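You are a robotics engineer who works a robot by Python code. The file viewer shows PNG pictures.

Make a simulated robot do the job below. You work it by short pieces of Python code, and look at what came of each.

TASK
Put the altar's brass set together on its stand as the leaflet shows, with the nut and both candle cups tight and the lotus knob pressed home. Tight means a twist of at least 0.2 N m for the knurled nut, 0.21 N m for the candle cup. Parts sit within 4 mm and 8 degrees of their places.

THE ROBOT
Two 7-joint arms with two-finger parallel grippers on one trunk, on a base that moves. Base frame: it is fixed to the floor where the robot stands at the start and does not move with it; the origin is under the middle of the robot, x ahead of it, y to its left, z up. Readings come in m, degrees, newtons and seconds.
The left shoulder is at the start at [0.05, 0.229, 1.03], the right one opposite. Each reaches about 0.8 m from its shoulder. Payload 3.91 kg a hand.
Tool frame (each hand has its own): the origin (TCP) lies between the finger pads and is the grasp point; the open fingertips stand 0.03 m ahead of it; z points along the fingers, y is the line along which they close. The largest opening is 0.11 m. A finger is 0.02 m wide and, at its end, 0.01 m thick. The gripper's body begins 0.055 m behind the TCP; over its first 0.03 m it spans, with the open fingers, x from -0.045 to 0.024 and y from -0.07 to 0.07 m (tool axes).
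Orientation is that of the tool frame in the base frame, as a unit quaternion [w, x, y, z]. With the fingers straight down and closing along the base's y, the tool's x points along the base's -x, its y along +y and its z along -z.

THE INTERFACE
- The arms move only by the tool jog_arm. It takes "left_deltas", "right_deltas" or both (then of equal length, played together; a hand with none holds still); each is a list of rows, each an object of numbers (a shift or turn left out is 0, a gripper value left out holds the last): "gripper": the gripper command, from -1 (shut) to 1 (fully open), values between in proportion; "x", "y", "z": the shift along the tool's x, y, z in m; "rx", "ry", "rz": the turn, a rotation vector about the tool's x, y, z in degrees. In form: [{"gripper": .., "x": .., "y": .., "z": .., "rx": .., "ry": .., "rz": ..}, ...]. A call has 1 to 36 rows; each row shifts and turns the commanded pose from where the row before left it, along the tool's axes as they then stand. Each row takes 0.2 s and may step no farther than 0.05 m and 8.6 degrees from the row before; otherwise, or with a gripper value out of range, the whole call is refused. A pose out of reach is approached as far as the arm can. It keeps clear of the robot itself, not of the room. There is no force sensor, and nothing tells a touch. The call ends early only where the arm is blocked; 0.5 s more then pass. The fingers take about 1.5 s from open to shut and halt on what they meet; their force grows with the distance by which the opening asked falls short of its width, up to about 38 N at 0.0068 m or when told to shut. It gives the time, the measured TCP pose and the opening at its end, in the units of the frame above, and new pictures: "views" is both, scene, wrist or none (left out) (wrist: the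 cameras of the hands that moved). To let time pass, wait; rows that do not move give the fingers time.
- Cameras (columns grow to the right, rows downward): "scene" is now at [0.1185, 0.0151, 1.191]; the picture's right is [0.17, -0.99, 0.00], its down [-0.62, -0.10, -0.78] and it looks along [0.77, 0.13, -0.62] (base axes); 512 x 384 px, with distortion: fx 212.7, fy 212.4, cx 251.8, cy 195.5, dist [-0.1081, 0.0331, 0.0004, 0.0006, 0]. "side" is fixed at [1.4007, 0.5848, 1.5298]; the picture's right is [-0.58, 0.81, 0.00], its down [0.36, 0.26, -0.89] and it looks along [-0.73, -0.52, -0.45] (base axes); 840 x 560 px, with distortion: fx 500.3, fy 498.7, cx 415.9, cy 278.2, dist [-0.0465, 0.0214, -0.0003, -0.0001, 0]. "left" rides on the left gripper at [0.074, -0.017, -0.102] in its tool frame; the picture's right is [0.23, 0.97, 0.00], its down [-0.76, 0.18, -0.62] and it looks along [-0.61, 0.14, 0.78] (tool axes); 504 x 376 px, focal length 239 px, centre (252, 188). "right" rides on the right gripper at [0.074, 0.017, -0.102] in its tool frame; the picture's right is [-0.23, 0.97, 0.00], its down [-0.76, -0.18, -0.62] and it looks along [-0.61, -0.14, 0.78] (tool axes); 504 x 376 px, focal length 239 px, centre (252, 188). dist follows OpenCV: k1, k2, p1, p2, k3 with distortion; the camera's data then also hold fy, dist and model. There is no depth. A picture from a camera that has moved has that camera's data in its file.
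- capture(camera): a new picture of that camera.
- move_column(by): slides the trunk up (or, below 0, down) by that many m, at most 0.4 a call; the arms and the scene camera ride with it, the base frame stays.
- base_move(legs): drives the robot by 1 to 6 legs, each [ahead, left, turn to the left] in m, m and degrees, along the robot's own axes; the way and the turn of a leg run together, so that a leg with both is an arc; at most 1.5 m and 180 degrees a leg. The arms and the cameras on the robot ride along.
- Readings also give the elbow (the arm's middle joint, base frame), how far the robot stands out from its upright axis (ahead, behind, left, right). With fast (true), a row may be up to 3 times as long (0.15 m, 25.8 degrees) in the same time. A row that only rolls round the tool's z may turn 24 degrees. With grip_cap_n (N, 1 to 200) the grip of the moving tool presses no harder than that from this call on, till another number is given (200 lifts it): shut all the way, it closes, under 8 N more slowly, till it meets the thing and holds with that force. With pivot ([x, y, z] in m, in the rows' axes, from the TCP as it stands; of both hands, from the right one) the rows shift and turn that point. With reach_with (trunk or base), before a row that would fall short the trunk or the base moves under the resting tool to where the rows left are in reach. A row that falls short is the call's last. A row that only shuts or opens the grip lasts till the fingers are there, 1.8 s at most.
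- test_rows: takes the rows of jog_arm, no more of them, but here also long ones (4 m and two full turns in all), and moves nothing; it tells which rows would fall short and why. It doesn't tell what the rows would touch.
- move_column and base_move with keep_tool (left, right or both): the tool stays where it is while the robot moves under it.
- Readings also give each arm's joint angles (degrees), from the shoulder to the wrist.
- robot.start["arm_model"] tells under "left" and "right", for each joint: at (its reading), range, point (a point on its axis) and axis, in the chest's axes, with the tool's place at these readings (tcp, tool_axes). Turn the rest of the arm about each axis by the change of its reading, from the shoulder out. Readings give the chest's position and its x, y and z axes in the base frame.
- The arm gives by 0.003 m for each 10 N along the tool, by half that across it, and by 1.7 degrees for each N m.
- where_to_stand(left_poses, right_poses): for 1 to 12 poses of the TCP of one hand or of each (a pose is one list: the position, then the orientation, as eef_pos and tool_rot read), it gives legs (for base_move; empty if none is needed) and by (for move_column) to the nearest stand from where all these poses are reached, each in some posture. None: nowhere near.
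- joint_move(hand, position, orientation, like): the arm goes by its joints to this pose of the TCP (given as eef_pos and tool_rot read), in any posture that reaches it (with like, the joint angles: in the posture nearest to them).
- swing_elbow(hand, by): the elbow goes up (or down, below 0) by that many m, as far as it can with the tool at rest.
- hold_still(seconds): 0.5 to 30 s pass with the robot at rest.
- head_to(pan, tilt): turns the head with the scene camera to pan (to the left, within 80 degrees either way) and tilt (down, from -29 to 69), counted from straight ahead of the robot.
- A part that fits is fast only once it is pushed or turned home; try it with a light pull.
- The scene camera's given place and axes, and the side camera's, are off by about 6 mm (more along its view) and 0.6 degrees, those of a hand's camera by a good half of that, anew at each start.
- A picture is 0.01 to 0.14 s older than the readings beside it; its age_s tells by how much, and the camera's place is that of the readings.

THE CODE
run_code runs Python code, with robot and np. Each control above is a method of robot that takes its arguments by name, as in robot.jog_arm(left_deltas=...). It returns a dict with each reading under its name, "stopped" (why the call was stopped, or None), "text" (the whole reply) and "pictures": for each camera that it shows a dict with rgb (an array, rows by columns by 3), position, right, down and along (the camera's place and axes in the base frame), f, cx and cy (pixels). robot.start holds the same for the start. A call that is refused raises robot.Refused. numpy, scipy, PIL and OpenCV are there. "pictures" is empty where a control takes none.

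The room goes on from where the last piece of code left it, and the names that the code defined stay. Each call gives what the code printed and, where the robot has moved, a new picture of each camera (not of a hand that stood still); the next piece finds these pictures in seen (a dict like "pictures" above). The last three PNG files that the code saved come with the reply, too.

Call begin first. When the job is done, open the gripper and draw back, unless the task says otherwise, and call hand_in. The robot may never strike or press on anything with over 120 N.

Request:
begin()

```text
The code runs in /workdir/runs/start0.
t: 0.0
left_eef_pos: [0.4747, 0.3374, 1.1057]
left_tool_rot: [0.0, 0.0, 1.0, 0.0]
left_opening: 0.1101
left_joint angles: [127.2, 48.2, -98.6, 73.8, 109.1, -115.2, 28.0]
left_elbow: [0.2285, 0.4466, 1.1581]
right_eef_pos: [0.4135, -0.043, 1.1761]
right_tool_rot: [0.0, 0.0, 1.0, 0.001]
right_opening: 0.1099
right_joint angles: [129.9, 12.5, -85.3, 67.6, -56.3, 115.2, -115.5]
right_elbow: [0.2845, -0.2734, 1.2287]
trunk travel left (down, up): [-0.25, 0.253]
robot x, y, heading: [-0.0002, -0.0001, 0.0]
stands out: [0.521, 0.295, 0.509, 0.341]
chest position: [-0.0011, -0.0001, 1.0307]
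chest axes: [[1.0, 0.0, 0.0], [0.0, 1.0, 0.0], [0.0, 0.0, 1.0]]
head pan, tilt: [9.7, 38.6]
at 0 s; pictures: scene, right, left, side
```

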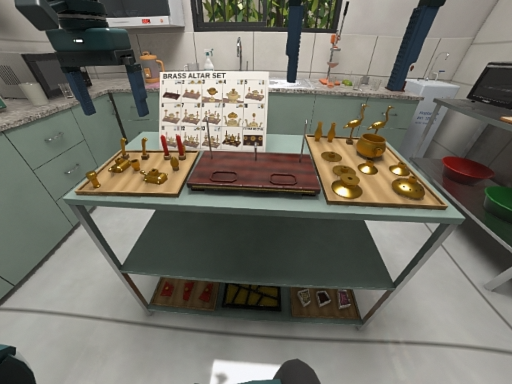

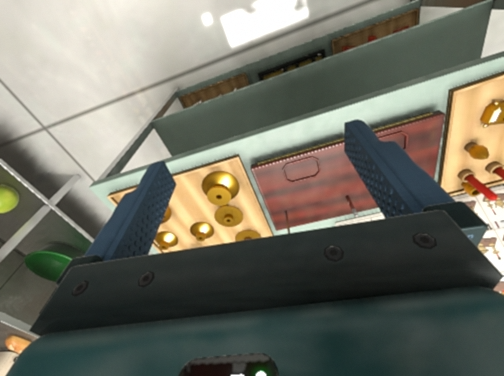

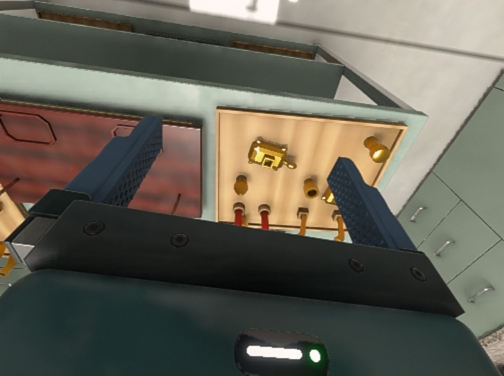

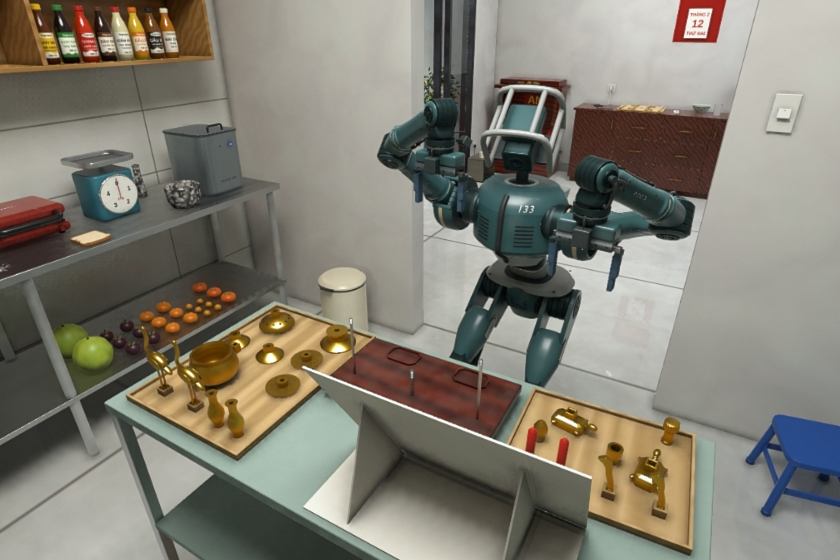

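```python
import numpy as np, cv2, os
from PIL import Image
print(robot.start.keys())
for k,v in robot.start['pictures'].items():
    print(k,{a:(b if a!='rgb' else b.shape) for a,b in v.items()})
print(robot.start['arm_model'])
def crop(p,x0,y0,x1,y1,s,name):
    rgb = p['rgb'] if isinstance(p,dict) else p
    im=Image.fromarray(np.asarray(rgb).astype(np.uint8)).crop((x0,y0,x1,y1)).resize((int((x1-x0)*s),int((y1-y0)*s)),Image.LANCZOS)
    im.save(name)
P=robot.start['pictures']
crop(P['scene'],150,60,280,160,8,'a.png')
crop(P['scene'],60,90,460,220,4,'b.png')
crop(P['side'],100,290,720,560,2.5,'c.png')
```

```text
dict_keys(['stopped', 'text', 't', 'left_eef_pos', 'left_tool_rot', 'left_opening', 'left_joint angles', 'left_elbow', 'right_eef_pos', 'right_tool_rot', 'right_opening', 'right_joint angles', 'right_elbow', 'trunk travel left (down, up)', 'robot x, y, heading', 'stands out', 'chest position', 'chest axes', 'head pan, tilt', 'pictures', 'arm_model'])
scene {'position': array([0.1185, 0.0151, 1.191 ]), 'right': array([ 0.1677, -0.9858,  0.    ]), 'down': array([-0.6153, -0.1046, -0.7814]), 'along': array([ 0.7703,  0.131 , -0.6241]), 'f': 212.7, 'cx': 251.8, 'cy': 195.5, 'fy': 212.4, 'dist': array([-0.1081,  0.0331,  0.0004,  0.0006,  0.    ]), 'model': 'radial', 'age_s': 0.043, 'rgb': (384, 512, 3)}
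right {'position': array([ 0.3395, -0.0251,  1.2775]), 'right': array([ 2.269e-01,  9.739e-01, -7.000e-04]), 'down': array([ 0.7625, -0.1772,  0.6223]), 'along': array([ 0.606 , -0.1417, -0.7828]), 'f': 239.2, 'cx': 252.0, 'cy': 188.0, 'age_s': 0.048, 'rgb': (376, 504, 3)}
left {'position': array([0.4008, 0.3215, 1.2071]), 'right': array([-2.284e-01,  9.735e-01, -2.000e-04]), 'down': array([0.7621, 0.179 , 0.6221]), 'along': array([ 0.6057,  0.1419, -0.7829]), 'f': 239.2, 'cx': 252.0, 'cy': 188.0, 'age_s': 0.039, 'rgb': (376, 504, 3)}
side {'position': array([1.4007, 0.5848, 1.5298]), 'right': array([-0.581 ,  0.8139,  0.    ]), 'down': array([ 0.3645,  0.2601, -0.8941]), 'along': array([-0.7278, -0.5195, -0.4478]), 'f': 500.3, 'cx': 415.9, 'cy': 278.2, 'fy': 498.7, 'dist': array([-0.0465,  0.0214, -0.0003, -0.0001,  0.    ]), 'model': 'radial', 'age_s': 0.021, 'rgb': (560, 840, 3)}
{'left': {'at': [127.15, 48.16, -98.62, 73.75, 109.09, -115.17, 28.0], 'range': [[-66.0, 170.0], [-23.0, 147.0], [-147.0, 147.0], [2.0, 144.0], [-164.0, 164.0], [-115.0, 115.0], [-172.0, 172.0]], 'point': [[0.05, 0.1646, 0.0], [0.05, 0.229, 0.0], [0.0994, 0.2983, 0.0375], [0.2284, 0.4468, 0.1314], [0.3115, 0.424, 0.1781], [0.4746, 0.3373, 0.2649], [0.4746, 0.3373, 0.2099]], 'axis': [[0.0, -1.0, 0.0], [-0.604, 0.0, 0.797], [-0.5317, -0.745, -0.4029], [0.5082, 0.0999, -0.8554], [-0.7992, 0.4248, -0.4252], [-0.4694, -0.883, 0.0003], [0.0002, 0.0002, 1.0]], 'slides': [False, False, False, False, False, False, False], 'tcp': [0.4745, 0.3373, 0.0749], 'tool_axes': [[-1.0, -0.0001, 0.0002], [-0.0001, 1.0, -0.0002], [-0.0002, -0.0002, -1.0]]}, 'right': {'at': [129.92, 12.48, -85.28, 67.55, -56.28, 115.16, -115.51], 'range': [[-66.0, 170.0], [-23.0, 147.0], [-147.0, 147.0], [2.0, 144.0], [-164.0, 164.0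], [-115.0, 115.0], [-172.0, 172.0]], 'point': [[0.05, -0.1646, 0.0], [0.05, -0.229, 0.0], [0.1196, -0.2491, 0.0583], [0.2844, -0.2765, 0.1983], [0.3348, -0.2095, 0.2492], [0.4143, -0.0429, 0.3359], [0.4143, -0.0429, 0.2809]], 'axis': [[0.0, -1.0, 0.0], [0.6418, 0.0, -0.7669], [0.7488, -0.216, 0.6266], [-0.6532, -0.0804, 0.7529], [0.3897, 0.8169, 0.4253], [-0.9026, 0.4305, 0.0001], [0.0, 0.0002, -1.0]], 'slides': [False, False, False, False, False, False, False], 'tcp': [0.4142, -0.0428, 0.1459], 'tool_axes': [[-1.0, -0.0002, 0.0], [-0.0002, 1.0, 0.0002], [0.0, 0.0002, -1.0]]}}
at 0 s; pictures: a.png, b.png, c.png
```

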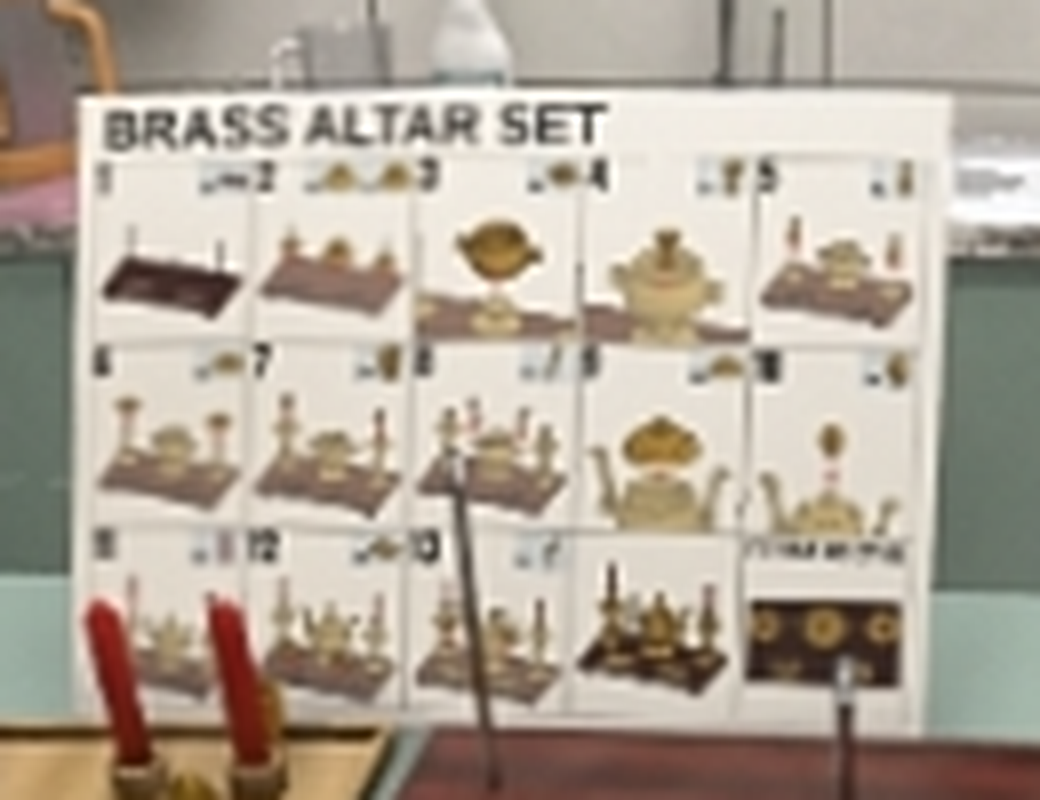

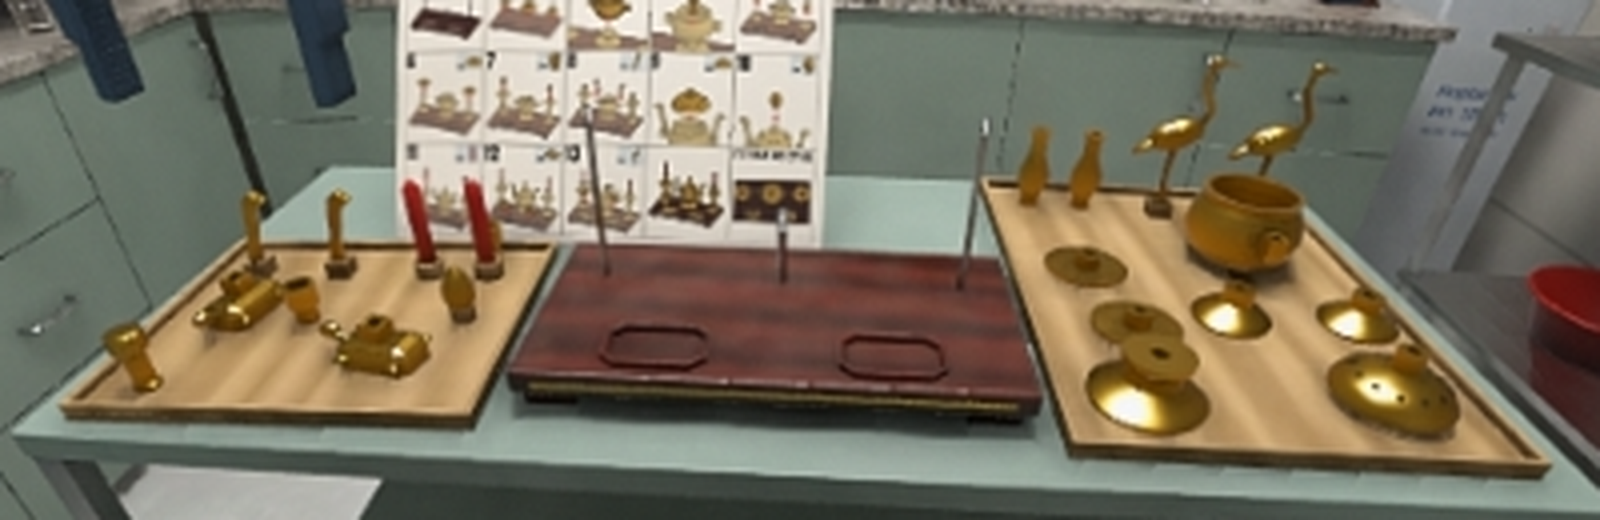

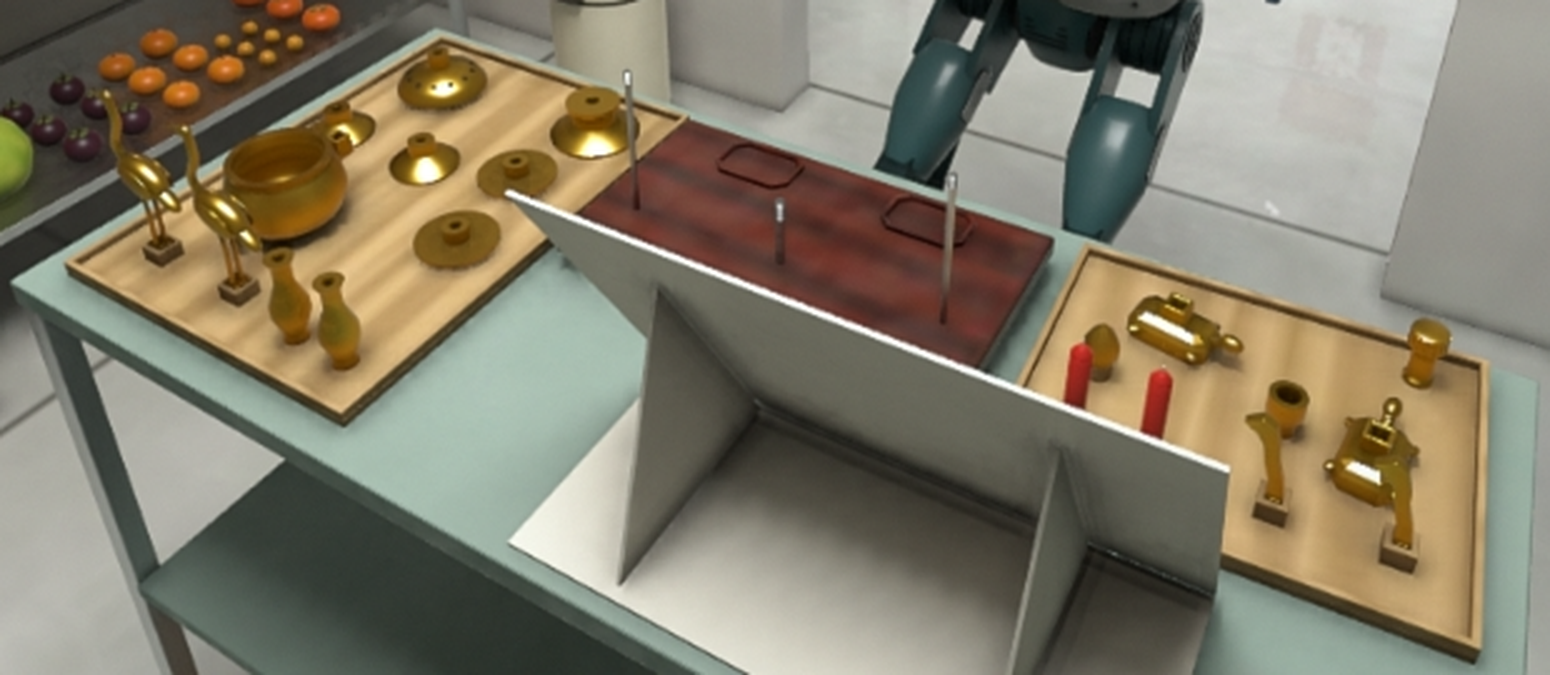

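```python
from scipy.spatial.transform import Rotation as Rot
from scipy.optimize import least_squares
np.set_printoptions(precision=4,suppress=True,linewidth=160)
def camR(p): return np.stack([p['right'],p['down'],p['along']],1)
def camK(p): return np.array([[p['f'],0,p['cx']],[0,p.get('fy',p['f']),p['cy']],[0,0,1.]])
def ray(p,u,v):
    d=p.get('dist',None)
    if d is None: x=np.array([(u-p['cx'])/p['f'],(v-p['cy'])/p['f'],1])
    else:
        q=cv2.undistortPointsIter(np.array([[[u,v]]],float),camK(p),np.array(d,float),None,None,(3,50,1e-9))[0,0]
        x=np.array([q[0],q[1],1])
    r=camR(p)@x
    return np.array(p['position'],float), r/np.linalg.norm(r)
def proj(p,X):
    X=np.atleast_2d(np.array(X,float))
    Xc=(X-p['position'])@camR(p)
    d=p.get('dist',None)
    if d is None: return np.stack([Xc[:,0]/Xc[:,2]*p['f']+p['cx'],Xc[:,1]/Xc[:,2]*p['f']+p['cy']],1)
    return cv2.projectPoints(Xc,np.zeros(3),np.zeros(3),camK(p),np.array(d,float))[0][:,0]
def onz(p,u,v,z):
    o,r=ray(p,u,v); return o+r*(z-o[2])/r[2]
def tri(obs):
    A=np.zeros((3,3));b=np.zeros(3)
    for p,u,v in obs:
        o,r=ray(p,u,v);M=np.eye(3)-np.outer(r,r);A+=M;b+=M@o
    X=np.linalg.solve(A,b)
    res=[np.round(proj(p,X)[0]-[u,v],1) for p,u,v in obs]
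    return X,res
S0=P['scene'];D0=P['side']
def sb(x,y): return (S0,60+x/4-.5,90+y/4-.5)
def sc(x,y): return (D0,100+x/2.5-.5,290+y/2.5-.5)
for n,a,b in [('rodL top',(589,108),(953,174)),('rodL base',(607,275),(945,322)),('rodC top',(783,210),(780,199)),('rodC base',(783,282),(780,263)),('rodR top',(987,120),(627,71)),('rodR base',(960,289),(637,208)),
  ('stand FL',(508,374),(1053,238)),('stand FR',(1041,395),(686,118)),('trayL FR',(474,412),(1088,247)),('trayL FL',(62,405),(1487,361)),('trayR FR',(1551,464),(436,40)),('trayR BL',(982,178),(342,415)),('table FL',(14,432),(1538,382)),('candle1',(410,182),(1160,370)),('candle2',(472,180),(1081,343))]:
    print(n,*tri([sb(*a),sc(*b)]))
print('leaf TL',*tri([(S0,150+78/8-.5,60+95/8-.5),sc(1229,468)]))
print('leaf TR',*tri([(S0,150+952/8-.5,60+95/8-.5),sc(506,192)]))
```

```text
rodL top [0.7203 0.2495 0.9882] [array([ 1.4, -0.2]), array([2.2, 0.4])]
rodL base [0.7198 0.2516 0.847 ] [array([ 1.2, -0.2]), array([2. , 0.3])]
rodC top [0.736  0.1047 0.9104] [array([ 1.4, -0.6]), array([2.1, 1.1])]
rodC base [0.7369 0.1045 0.8452] [array([ 1.2, -0.5]), array([1.9, 0.9])]
rodR top [ 0.7528 -0.0418  0.9873] [array([ 1.2, -0.9]), array([1.4, 1.5])]
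rodR base [ 0.7519 -0.0411  0.8456] [array([ 1.3, -0.7]), array([1.7, 1.3])]
stand FL [0.5718 0.2758 0.8452] [array([ 1.7, -0.1]), array([ 2.3, -0. ])]
stand FR [ 0.615  -0.0974  0.8448] [array([ 2. , -1.1]), array([2. , 1.5])]
trayL FR [0.5457 0.2963 0.8279] [array([ 1., -0.]), array([ 1.2, -0.1])]
trayL FL [0.4964 0.6101 0.8307] [array([1.7, 0.4]), array([ 2.1, -1.1])]
trayR FR [ 0.6277 -0.4646  0.8197] [array([ 0.8, -0.4]), array([0.4, 0.6])]
trayR BL [ 1.0477 -0.0707  0.8252] [array([ 0.8, -0.5]), array([1.6, 1.4])]
table FL [0.4776 0.6477 0.8146] [array([1.7, 0.4]), array([ 2. , -1.1])]
candle1 [0.7389 0.4262 0.9115] [array([1.6, 0.2]), array([ 3. , -0.4])]
candle2 [0.7475 0.3722 0.9127] [array([1.6, 0. ]), array([ 3. , -0.1])]
leaf TL [0.9583 0.518  1.0791] [array([1.3, 0.3]), array([ 4.1, -0.7])]
leaf TR [1.0077 0.0999 1.0784] [array([ 0.9, -0.8]), array([2., 2.])]
at 0 s; pictures: none, as the robot has not moved
```

```python
import pickle
ST={'last':robot.start}
def q2R(q): return Rot.from_quat([q[1],q[2],q[3],q[0]]).as_matrix()
def R2q(R):
    q=Rot.from_matrix(R).as_quat(); return [float(q[3]),float(q[0]),float(q[1]),float(q[2])]
def upd(r):
    if 'left_eef_pos' in r: ST['last']=r
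    return r
def pose(h,r=None):
    r=r or ST['last']; return np.array(r[h+'_eef_pos'],float), q2R(r[h+'_tool_rot'])
def Rz(a): return Rot.from_euler('z',a,degrees=True).as_matrix()
def Ry(a): return Rot.from_euler('y',a,degrees=True).as_matrix()
def Rx(a): return Rot.from_euler('x',a,degrees=True).as_matrix()
RD=np.diag([-1.,1,-1])
r=upd(robot.move_column(by=0.15)); print(r['text'])
r=upd(robot.head_to(pan=0,tilt=69)); print(r['text'])
crop(r['pictures']['scene'],0,0,512,384,2,'a.png')
c=robot.capture(camera='side'); print(c.keys(), c['text'])
```

```text
t: 2.4
left_eef_pos: [0.4749, 0.3368, 1.2546]
left_tool_rot: [-0.001, 0.0, 1.0, 0.0]
left_opening: 0.1101
left_joint angles: [127.2, 48.1, -98.6, 73.6, 109.1, -115.2, 28.0]
left_elbow: [0.2268, 0.4465, 1.3094]
right_eef_pos: [0.415, -0.0422, 1.3252]
right_tool_rot: [0.0, 0.0, 1.0, 0.001]
right_opening: 0.1099
right_joint angles: [129.8, 12.5, -85.0, 67.5, -56.4, 115.3, -115.4]
right_elbow: [0.283, -0.2751, 1.3759]
trunk travel left (down, up): [-0.4, 0.103]
robot x, y, heading: [-0.0002, -0.0001, 0.0]
stands out: [0.521, 0.295, 0.509, 0.341]
chest position: [-0.0001, 0.0005, 1.1803]
chest axes: [[1.0, 0.0, -0.0002], [0.0, 1.0, -0.0001], [0.0002, 0.0001, 1.0]]
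head pan, tilt: [9.7, 38.6]
t: 3.7
left_eef_pos: [0.4738, 0.3364, 1.255]
left_tool_rot: [0.0, 0.0, 1.0, 0.0]
left_opening: 0.1101
left_joint angles: [127.2, 48.0, -98.6, 73.5, 109.1, -115.3, 28.0]
left_elbow: [0.2268, 0.4465, 1.3094]
right_eef_pos: [0.4146, -0.042, 1.3254]
right_tool_rot: [0.0, 0.0, 1.0, 0.001]
right_opening: 0.1099
right_joint angles: [129.9, 12.4, -85.0, 67.3, -56.4, 115.4, -115.5]
right_elbow: [0.2851, -0.2736, 1.3774]
trunk travel left (down, up): [-0.4, 0.103]
robot x, y, heading: [-0.0002, -0.0001, 0.0]
stands out: [0.521, 0.295, 0.509, 0.341]
chest position: [-0.0003, 0.0004, 1.1803]
chest axes: [[1.0, 0.0, 0.0], [0.0, 1.0, 0.0], [0.0, 0.0, 1.0]]
head pan, tilt: [0.0, 68.8]
dict_keys(['stopped', 'text', 'taken', 'pictures']) taken
at 4 s; pictures: scene, right, left, side, a.png
```

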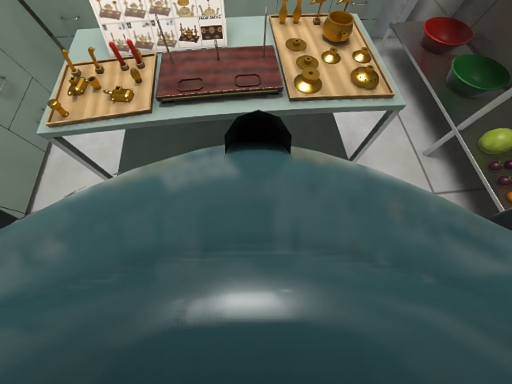

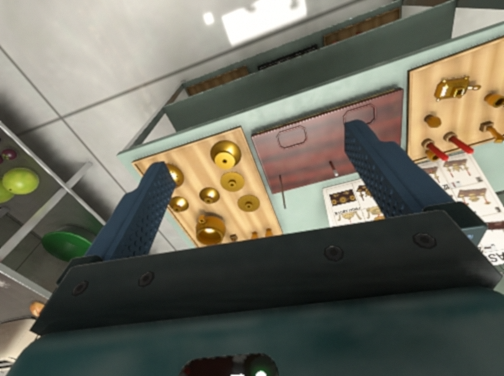

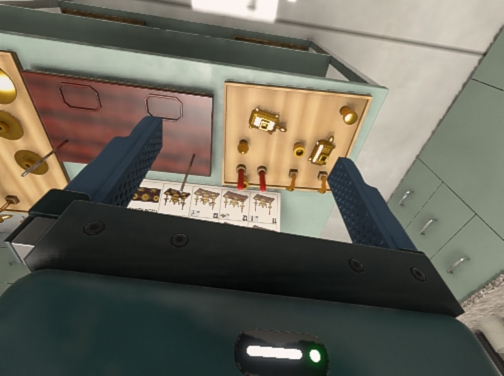

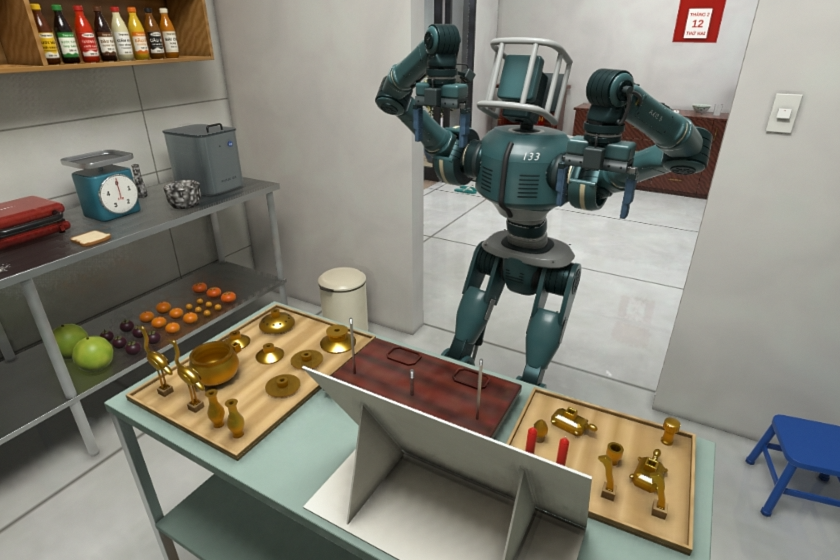

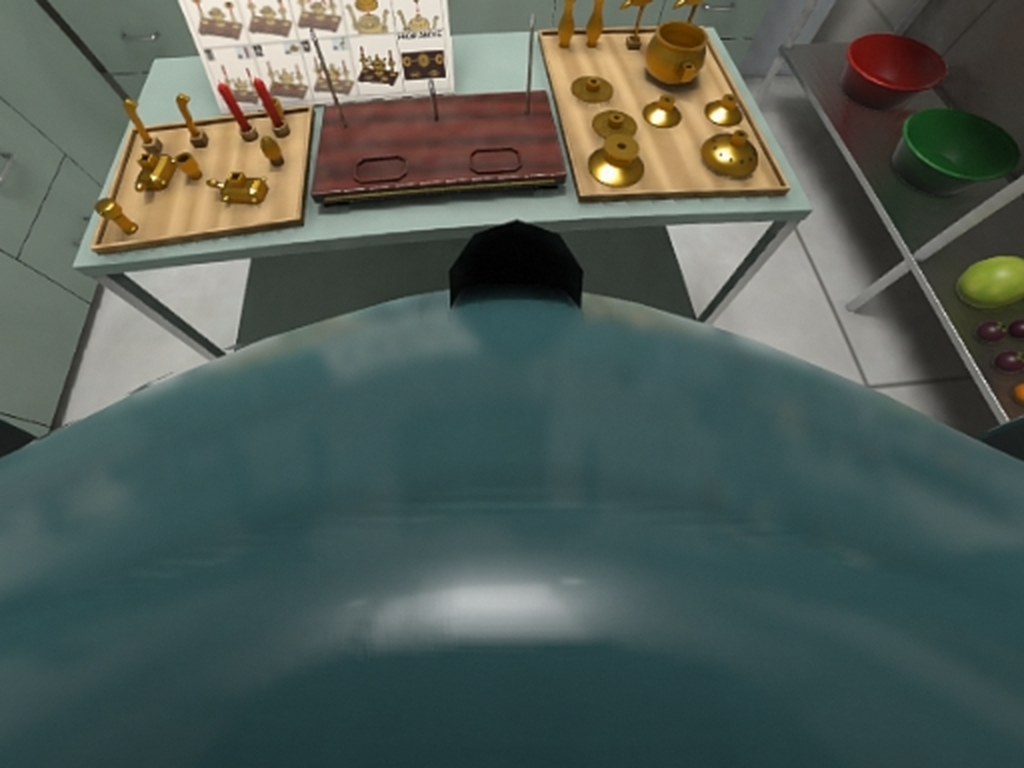

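```python
print('knee',tri([(S0,298,372),(D0,463,357)]))
for z in (0.2,0.3,0.4,0.5,0.6): print(z,onz(S0,297,360,z),onz(S0,5,346,z))
AM=robot.start['arm_model']
def fk_chest(h,q):
    m=AM[h]; T=np.eye(4); pts=[]
    for i in range(7):
        a=np.array(m['axis'][i]);a=a/np.linalg.norm(a);p=np.array(m['point'][i])
        pts.append(T[:3,:3]@p+T[:3,3])
        R=Rot.from_rotvec(a*np.radians(q[i]-m['at'][i])).as_matrix()
        Ti=np.eye(4);Ti[:3,:3]=R;Ti[:3,3]=p-R@p
        T=T@Ti
    Rt=np.array(m['tool_axes']).T
    return T[:3,:3]@np.array(m['tcp'])+T[:3,3], T[:3,:3]@Rt, np.array(pts)
def chest(r=None):
    r=r or ST['last']; return np.array(r['chest position']), np.array(r['chest axes']).T
def fk(h,q,ch=None):
    cp,cR=ch or chest(); p,R,pts=fk_chest(h,q); return cp+cR@p, cR@R, cp+pts@cR.T
for h in ('left','right'):
    print(fk(h,ST['last'][h+'_joint angles']),pose(h))
def ik(h,p,R,q0=None,ch=None,w=0.0005,margin=3):
    ch=ch or chest()
    q0=np.array(ST['last'][h+'_joint angles'] if q0 is None else q0,float)
    rg=np.array(AM[h]['range']);lo=rg[:,0]+margin;hi=rg[:,1]-margin
    def f(q):
        pp,RR,_=fk(h,q,ch)
        return np.r_[(pp-p)*10,Rot.from_matrix(RR@R.T).as_rotvec()*2,w*(q-q0)/10]
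    s=least_squares(f,np.clip(q0,lo+.01,hi-.01),bounds=(lo,hi),max_nfev=60)
    e=f(s.x); return s.x,np.linalg.norm(e[:3])/10,np.degrees(np.linalg.norm(e[3:6])/2)
def mkrows(p0,R0,wps,step=0.03,rstep=7.0):
    rows=[]
    for wp in wps:
        p1,R1=np.array(wp[0],float),(R0 if wp[1] is None else wp[1])
        st=wp[2] if len(wp)>2 else step
        rv=Rot.from_matrix(R0.T@R1).as_rotvec()
        n=int(max(1,np.ceil(np.linalg.norm(p1-p0)/st-1e-6),np.ceil(np.degrees(np.linalg.norm(rv))/rstep-1e-6)))
        Rc=R0.copy()
        for i in range(n):
            d=Rc.T@((p1-p0)/n); w=np.degrees(rv/n)
            rows.append(dict(x=float(d[0]),y=float(d[1]),z=float(d[2]),rx=float(w[0]),ry=float(w[1]),rz=float(w[2])))
            Rc=Rc@Rot.from_rotvec(rv/n).as_matrix()
        p0,R0=p1,R1
    return rows
print(robot.test_rows(left_deltas=mkrows(*pose('left'),[((0.5,0.3,1.2),None)]))['text'])
```

```text
knee (array([ 0.2366, -0.067 ,  0.5829]), [array([-2.6,  0.8]), array([-1.9, -0.6])])
0.2 [ 0.3539 -0.1238  0.2   ] [0.188  1.0624 0.2   ]
0.3 [ 0.3302 -0.1097  0.3   ] [0.181  0.9567 0.3   ]
0.4 [ 0.3064 -0.0957  0.4   ] [0.174 0.851 0.4  ]
0.5 [ 0.2827 -0.0817  0.5   ] [0.1669 0.7454 0.5   ]
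0.6 [ 0.2589 -0.0677  0.6   ] [0.1599 0.6397 0.6   ]
(array([0.4744, 0.3376, 1.2562]), array([[-1.    , -0.0014, -0.0007],
       [-0.0014,  1.    ,  0.    ],
       [ 0.0007,  0.    , -1.    ]]), array([[0.0497, 0.165 , 1.1803],
       [0.0497, 0.2294, 1.1803],
       [0.0992, 0.2985, 1.218 ],
       [0.2285, 0.4466, 1.3122],
       [0.3115, 0.4239, 1.3591],
       [0.4746, 0.3375, 1.4462],
       [0.4746, 0.3375, 1.3912]])) (array([0.4738, 0.3364, 1.255 ]), array([[-1.,  0.,  0.],
       [ 0.,  1.,  0.],
       [ 0.,  0., -1.]]))
(array([ 0.4138, -0.0425,  1.3276]), array([[-1.    ,  0.    ,  0.0002],
       [ 0.    ,  1.    ,  0.0012],
       [-0.0002,  0.0012, -1.    ]]), array([[ 0.0497, -0.1642,  1.1803],
       [ 0.0497, -0.2286,  1.1803],
       [ 0.1193, -0.2486,  1.2386],
       [ 0.2842, -0.2757,  1.3786],
       [ 0.3345, -0.2089,  1.4299],
       [ 0.4138, -0.0427,  1.5176],
       [ 0.4138, -0.0427,  1.4626]])) (array([ 0.4146, -0.042 ,  1.3254]), array([[-1.   ,  0.   ,  0.   ],
       [ 0.   ,  1.   ,  0.002],
       [ 0.   ,  0.002, -1.   ]]))
every row is in reach
at 4 s; pictures: scene, side
```

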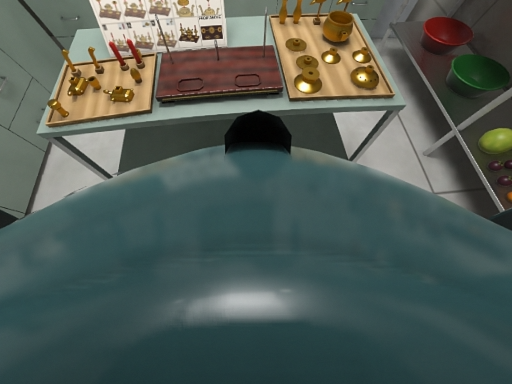

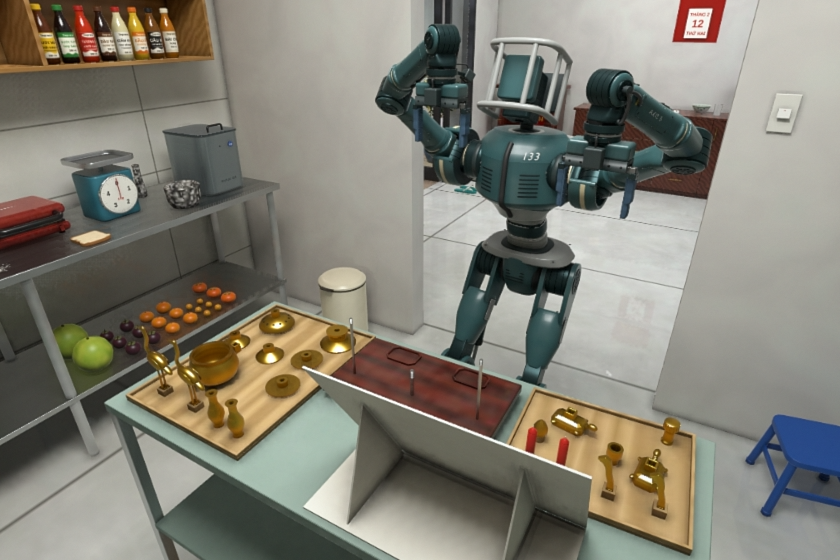

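```python
print(onz(S0,467,222,0.812),onz(S0,63,197.5,0.812))
r=upd(robot.head_to(pan=0,tilt=42))
r=upd(robot.base_move(legs=[[0.17,0.04,0],[0,0,6.4]])); print(r['text'])
S1=r['pictures']['scene']
crop(S1,0,0,512,300,3,'a.png')
```

```text
[ 0.5711 -0.4877  0.812 ] [0.4807 0.6594 0.812 ]
t: 7.2
left_eef_pos: [0.6086, 0.4268, 1.2553]
left_tool_rot: [0.0, -0.055, 0.998, 0.0]
left_opening: 0.1101
left_joint angles: [127.3, 48.0, -98.6, 73.6, 109.1, -115.3, 28.0]
left_elbow: [0.3509, 0.5099, 1.3093]
right_eef_pos: [0.5909, 0.0423, 1.3269]
right_tool_rot: [0.0, -0.056, 0.998, 0.0]
right_opening: 0.1099
right_joint angles: [129.9, 12.4, -85.0, 67.3, -56.5, 115.4, -115.5]
right_elbow: [0.4874, -0.2052, 1.3783]
trunk travel left (down, up): [-0.399, 0.104]
robot x, y, heading: [0.1746, 0.0403, 6.2]
stands out: [0.521, 0.295, 0.508, 0.341]
chest position: [0.1729, 0.0391, 1.1784]
chest axes: [[0.9939, 0.1106, -0.0002], [-0.1106, 0.9939, 0.0005], [0.0003, -0.0004, 1.0]]
head pan, tilt: [0.0, 42.0]
at 7 s; pictures: scene, right, left, side, a.png
```

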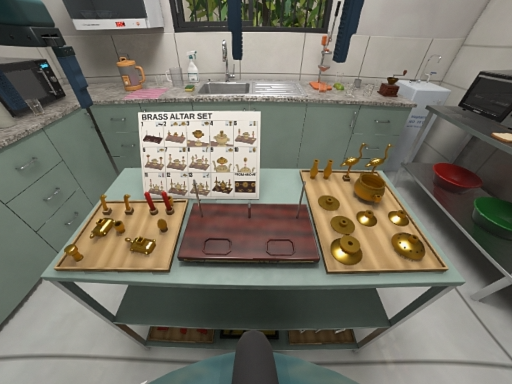

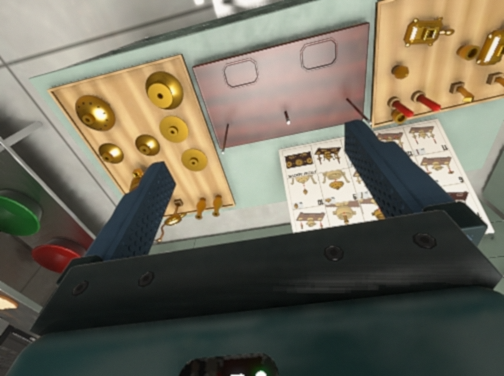

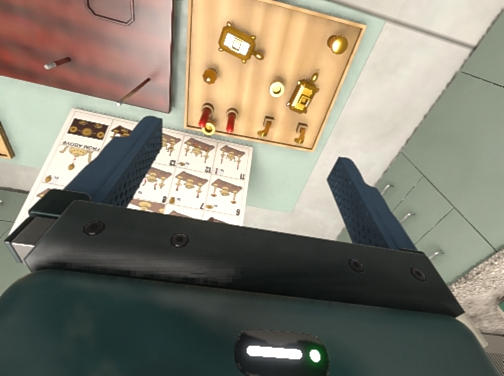

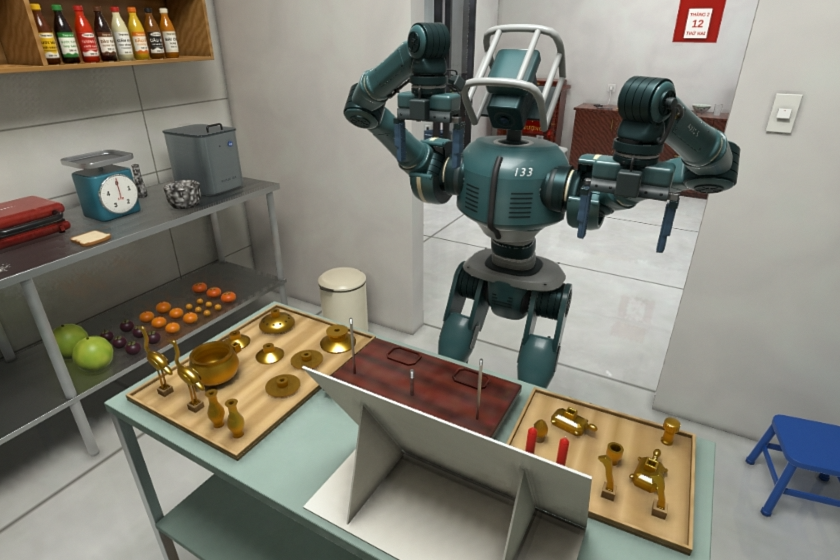

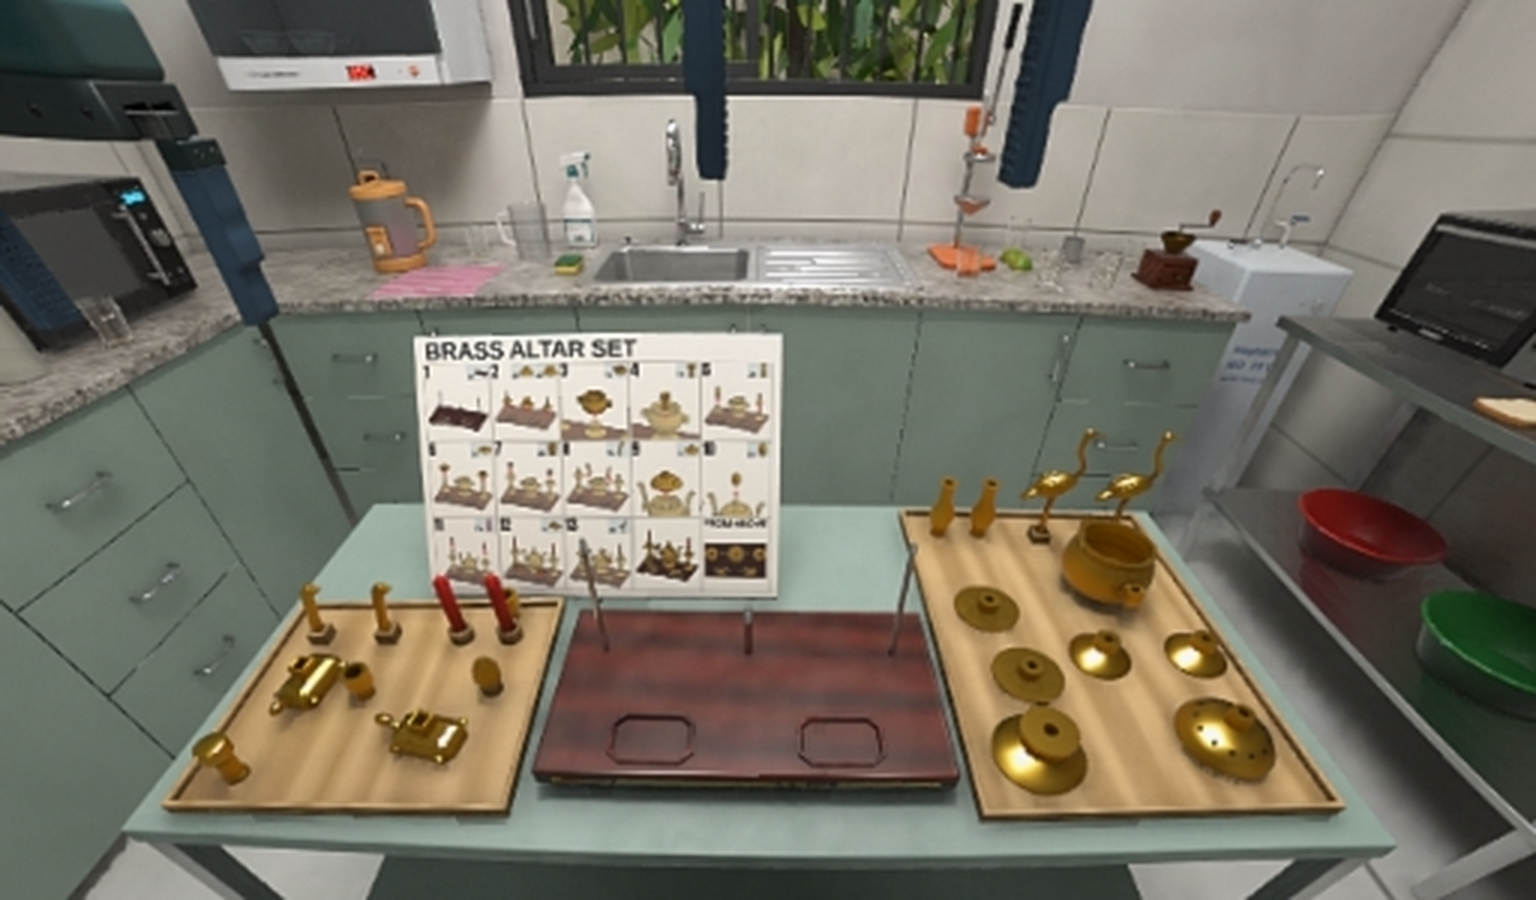

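```python
TH=6.4; TO=np.array([0.1746,0.0403,0]); RT=Rz(TH)
def W(a,b,z): return TO+RT@np.array([a,b,z],float)
def Tb(X): return RT.T@(np.array(X)-TO)
def ori(yaw=0,pitch=0,roll=0):
    # pitch: fingers swing from down to ahead; yaw in table frame; roll about tool z
    return RT@Rz(yaw)@Ry(-pitch)@RD@Rz(roll)
def tpose(h):
    p,R=pose(h); return Tb(p)
print('leaf',Tb([0.9583,0.518,1.0791]),Tb([1.0077,0.0999,1.0784]),Tb(onz(S1,777/3,597/3,0.813)))
PICS=[]
def jog(h,rows,views='none',**kw):
    r=None
    for i in range(0,len(rows),36):
        last=i+36>=len(rows)
        a=dict(kw); a[h+'_deltas']=rows[i:i+36]
        if last and views!='none': a['views']=views
        r=upd(robot.jog_arm(**a))
        if r['stopped']: print('STOPPED',r['stopped']); break
    return r
def test(h,rows):
    return robot.test_rows(**{h+'_deltas':rows})['text']
def go(h,wps,step=0.03,rstep=7.0,chk=True,**kw):
    rows=mkrows(*pose(h),wps,step,rstep)
    if chk and len(rows)<=36:
        t=test(h,rows)
        if not t.startswith('every row is in reach'): print('TEST:',t); raise RuntimeError('unreachable')
    r=jog(h,rows,**kw)
    p,R=pose(h); e=Rot.from_matrix(R@([w[1] for w in wps if w[1] is not None] or [R])[-1].T).magnitude()
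    print(h,'at',Tb(p),'err mm',np.round((RT.T@(p-wps[-1][0]))*1000,1),'deg',round(np.degrees(e),2),'q',r[h+'_joint angles'],'open',r[h+'_opening'])
    return r
def snap(cam):
    p=robot.capture(camera=cam)['pictures'][cam]
    p=dict(p); p['cam']=cam
    if cam in('left','right'): p['tcp']=pose(cam)
    p['id']=len(PICS); PICS.append(p); return p
def show(p,name='a.png',s=3,box=None,flip=False):
    H,Wd=p['rgb'].shape[:2]
    box=box or (0,0,Wd,H)
    crop(p,*box,s,name)
    if flip: Image.open(name).rotate(180).save(name)
r=go('left',[(W(0.62,0.30,1.10),ori(0,35))])
p=snap('left'); show(p,flip=True)
```

```text
leaf [0.8321 0.3874 1.0791] [ 0.8346 -0.0336  1.0784] [ 0.6776 -0.0278  0.813 ]
left at [0.6201 0.301  1.1011] err mm [0.1 1.  1.1] deg 0.18 q [109.2, 50.1, -104.3, 85.8, 80.9, -63.3, 39.4] open 0.1101
at 9 s; pictures: scene, left, side, a.png
```

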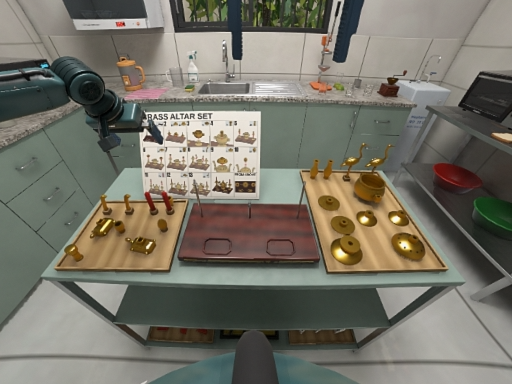

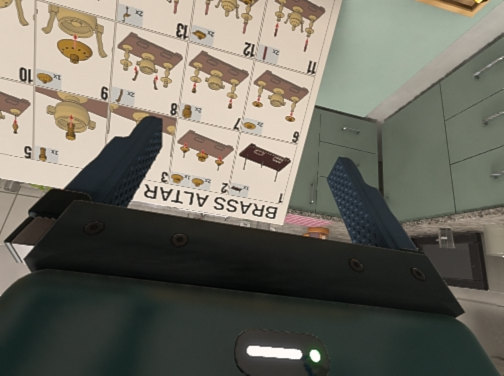

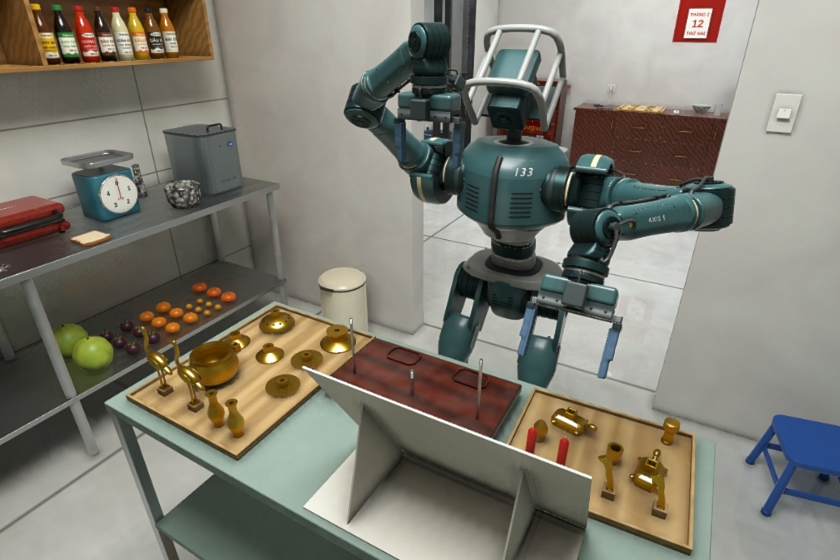

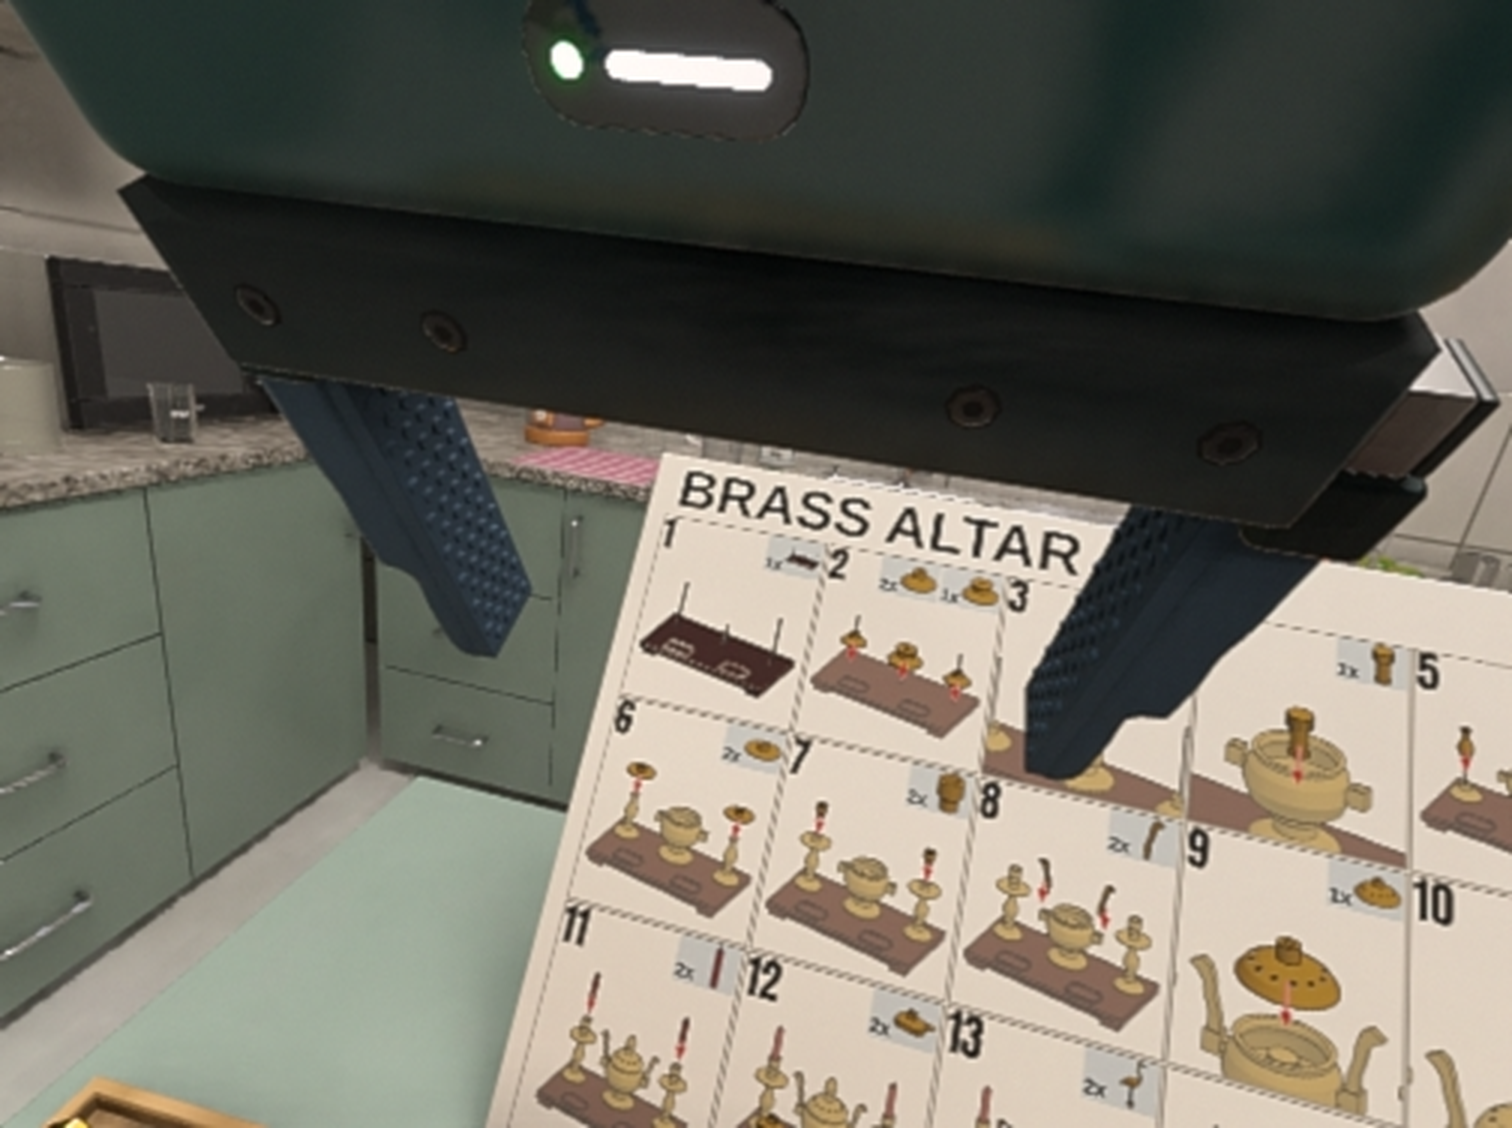

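```python
r=go('right',[(W(0.44,-0.28,1.15),ori(0,0))])
LO=np.array([0.833,0.3874,1.079]); LU=np.array([0,-1.,0]); LV=np.array([0.678-0.833,0,0.813-1.079]); LV/=np.linalg.norm(LV)
def rect(p,O,U,V,w,h,s,name=None):
    uu,vv=np.meshgrid(np.arange(int(w*s))/s,np.arange(int(h*s))/s)
    X=O+uu[...,None]*U+vv[...,None]*V
    X=X.reshape(-1,3)@RT.T+TO
    px=proj(p,X).reshape(uu.shape+(2,)).astype(np.float32)
    im=cv2.remap(np.asarray(p['rgb']).astype(np.uint8),px[...,0],px[...,1],cv2.INTER_CUBIC)
    if name: Image.fromarray(im).save(name)
    return im
LP=[]
for b in (0.29,0.17,0.06):
    r=go('left',[(W(0.72,b,1.04),ori(0,33))])
    LP.append(snap('left'))
rect(LP[0],LO+LV*0.03,LU,LV,0.26,0.20,6000,'a.png')
rect(LP[1],LO+LV*0.03+LU*0.10,LU,LV,0.26,0.20,6000,'b.png')
rect(LP[2],LO+LV*0.03+LU*0.18,LU,LV,0.26,0.20,6000,'c.png');
```

```text
right at [ 0.4396 -0.2802  1.1475] err mm [-0.4 -0.2 -2.5] deg 0.12 q [124.3, 54.5, -106.3, 99.4, -68.8, 98.7, -136.4] open 0.1099
left at [0.7208 0.288  1.0388] err mm [ 0.8 -2.  -1.2] deg 0.37 q [97.4, 29.6, -103.6, 48.8, 89.9, -55.7, 22.0] open 0.1101
left at [0.7186 0.1716 1.0404] err mm [-1.4  1.6  0.4] deg 0.23 q [97.7, 18.1, -104.2, 50.3, 83.8, -58.1, 37.0] open 0.1101
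left at [0.7214 0.0597 1.0398] err mm [ 1.4 -0.3 -0.2] deg 0.47 q [95.2, 0.5, -101.3, 35.6, 81.4, -61.4, 40.5] open 0.1101
at 16 s; pictures: scene, right, left, side, a.png, b.png, c.png
```

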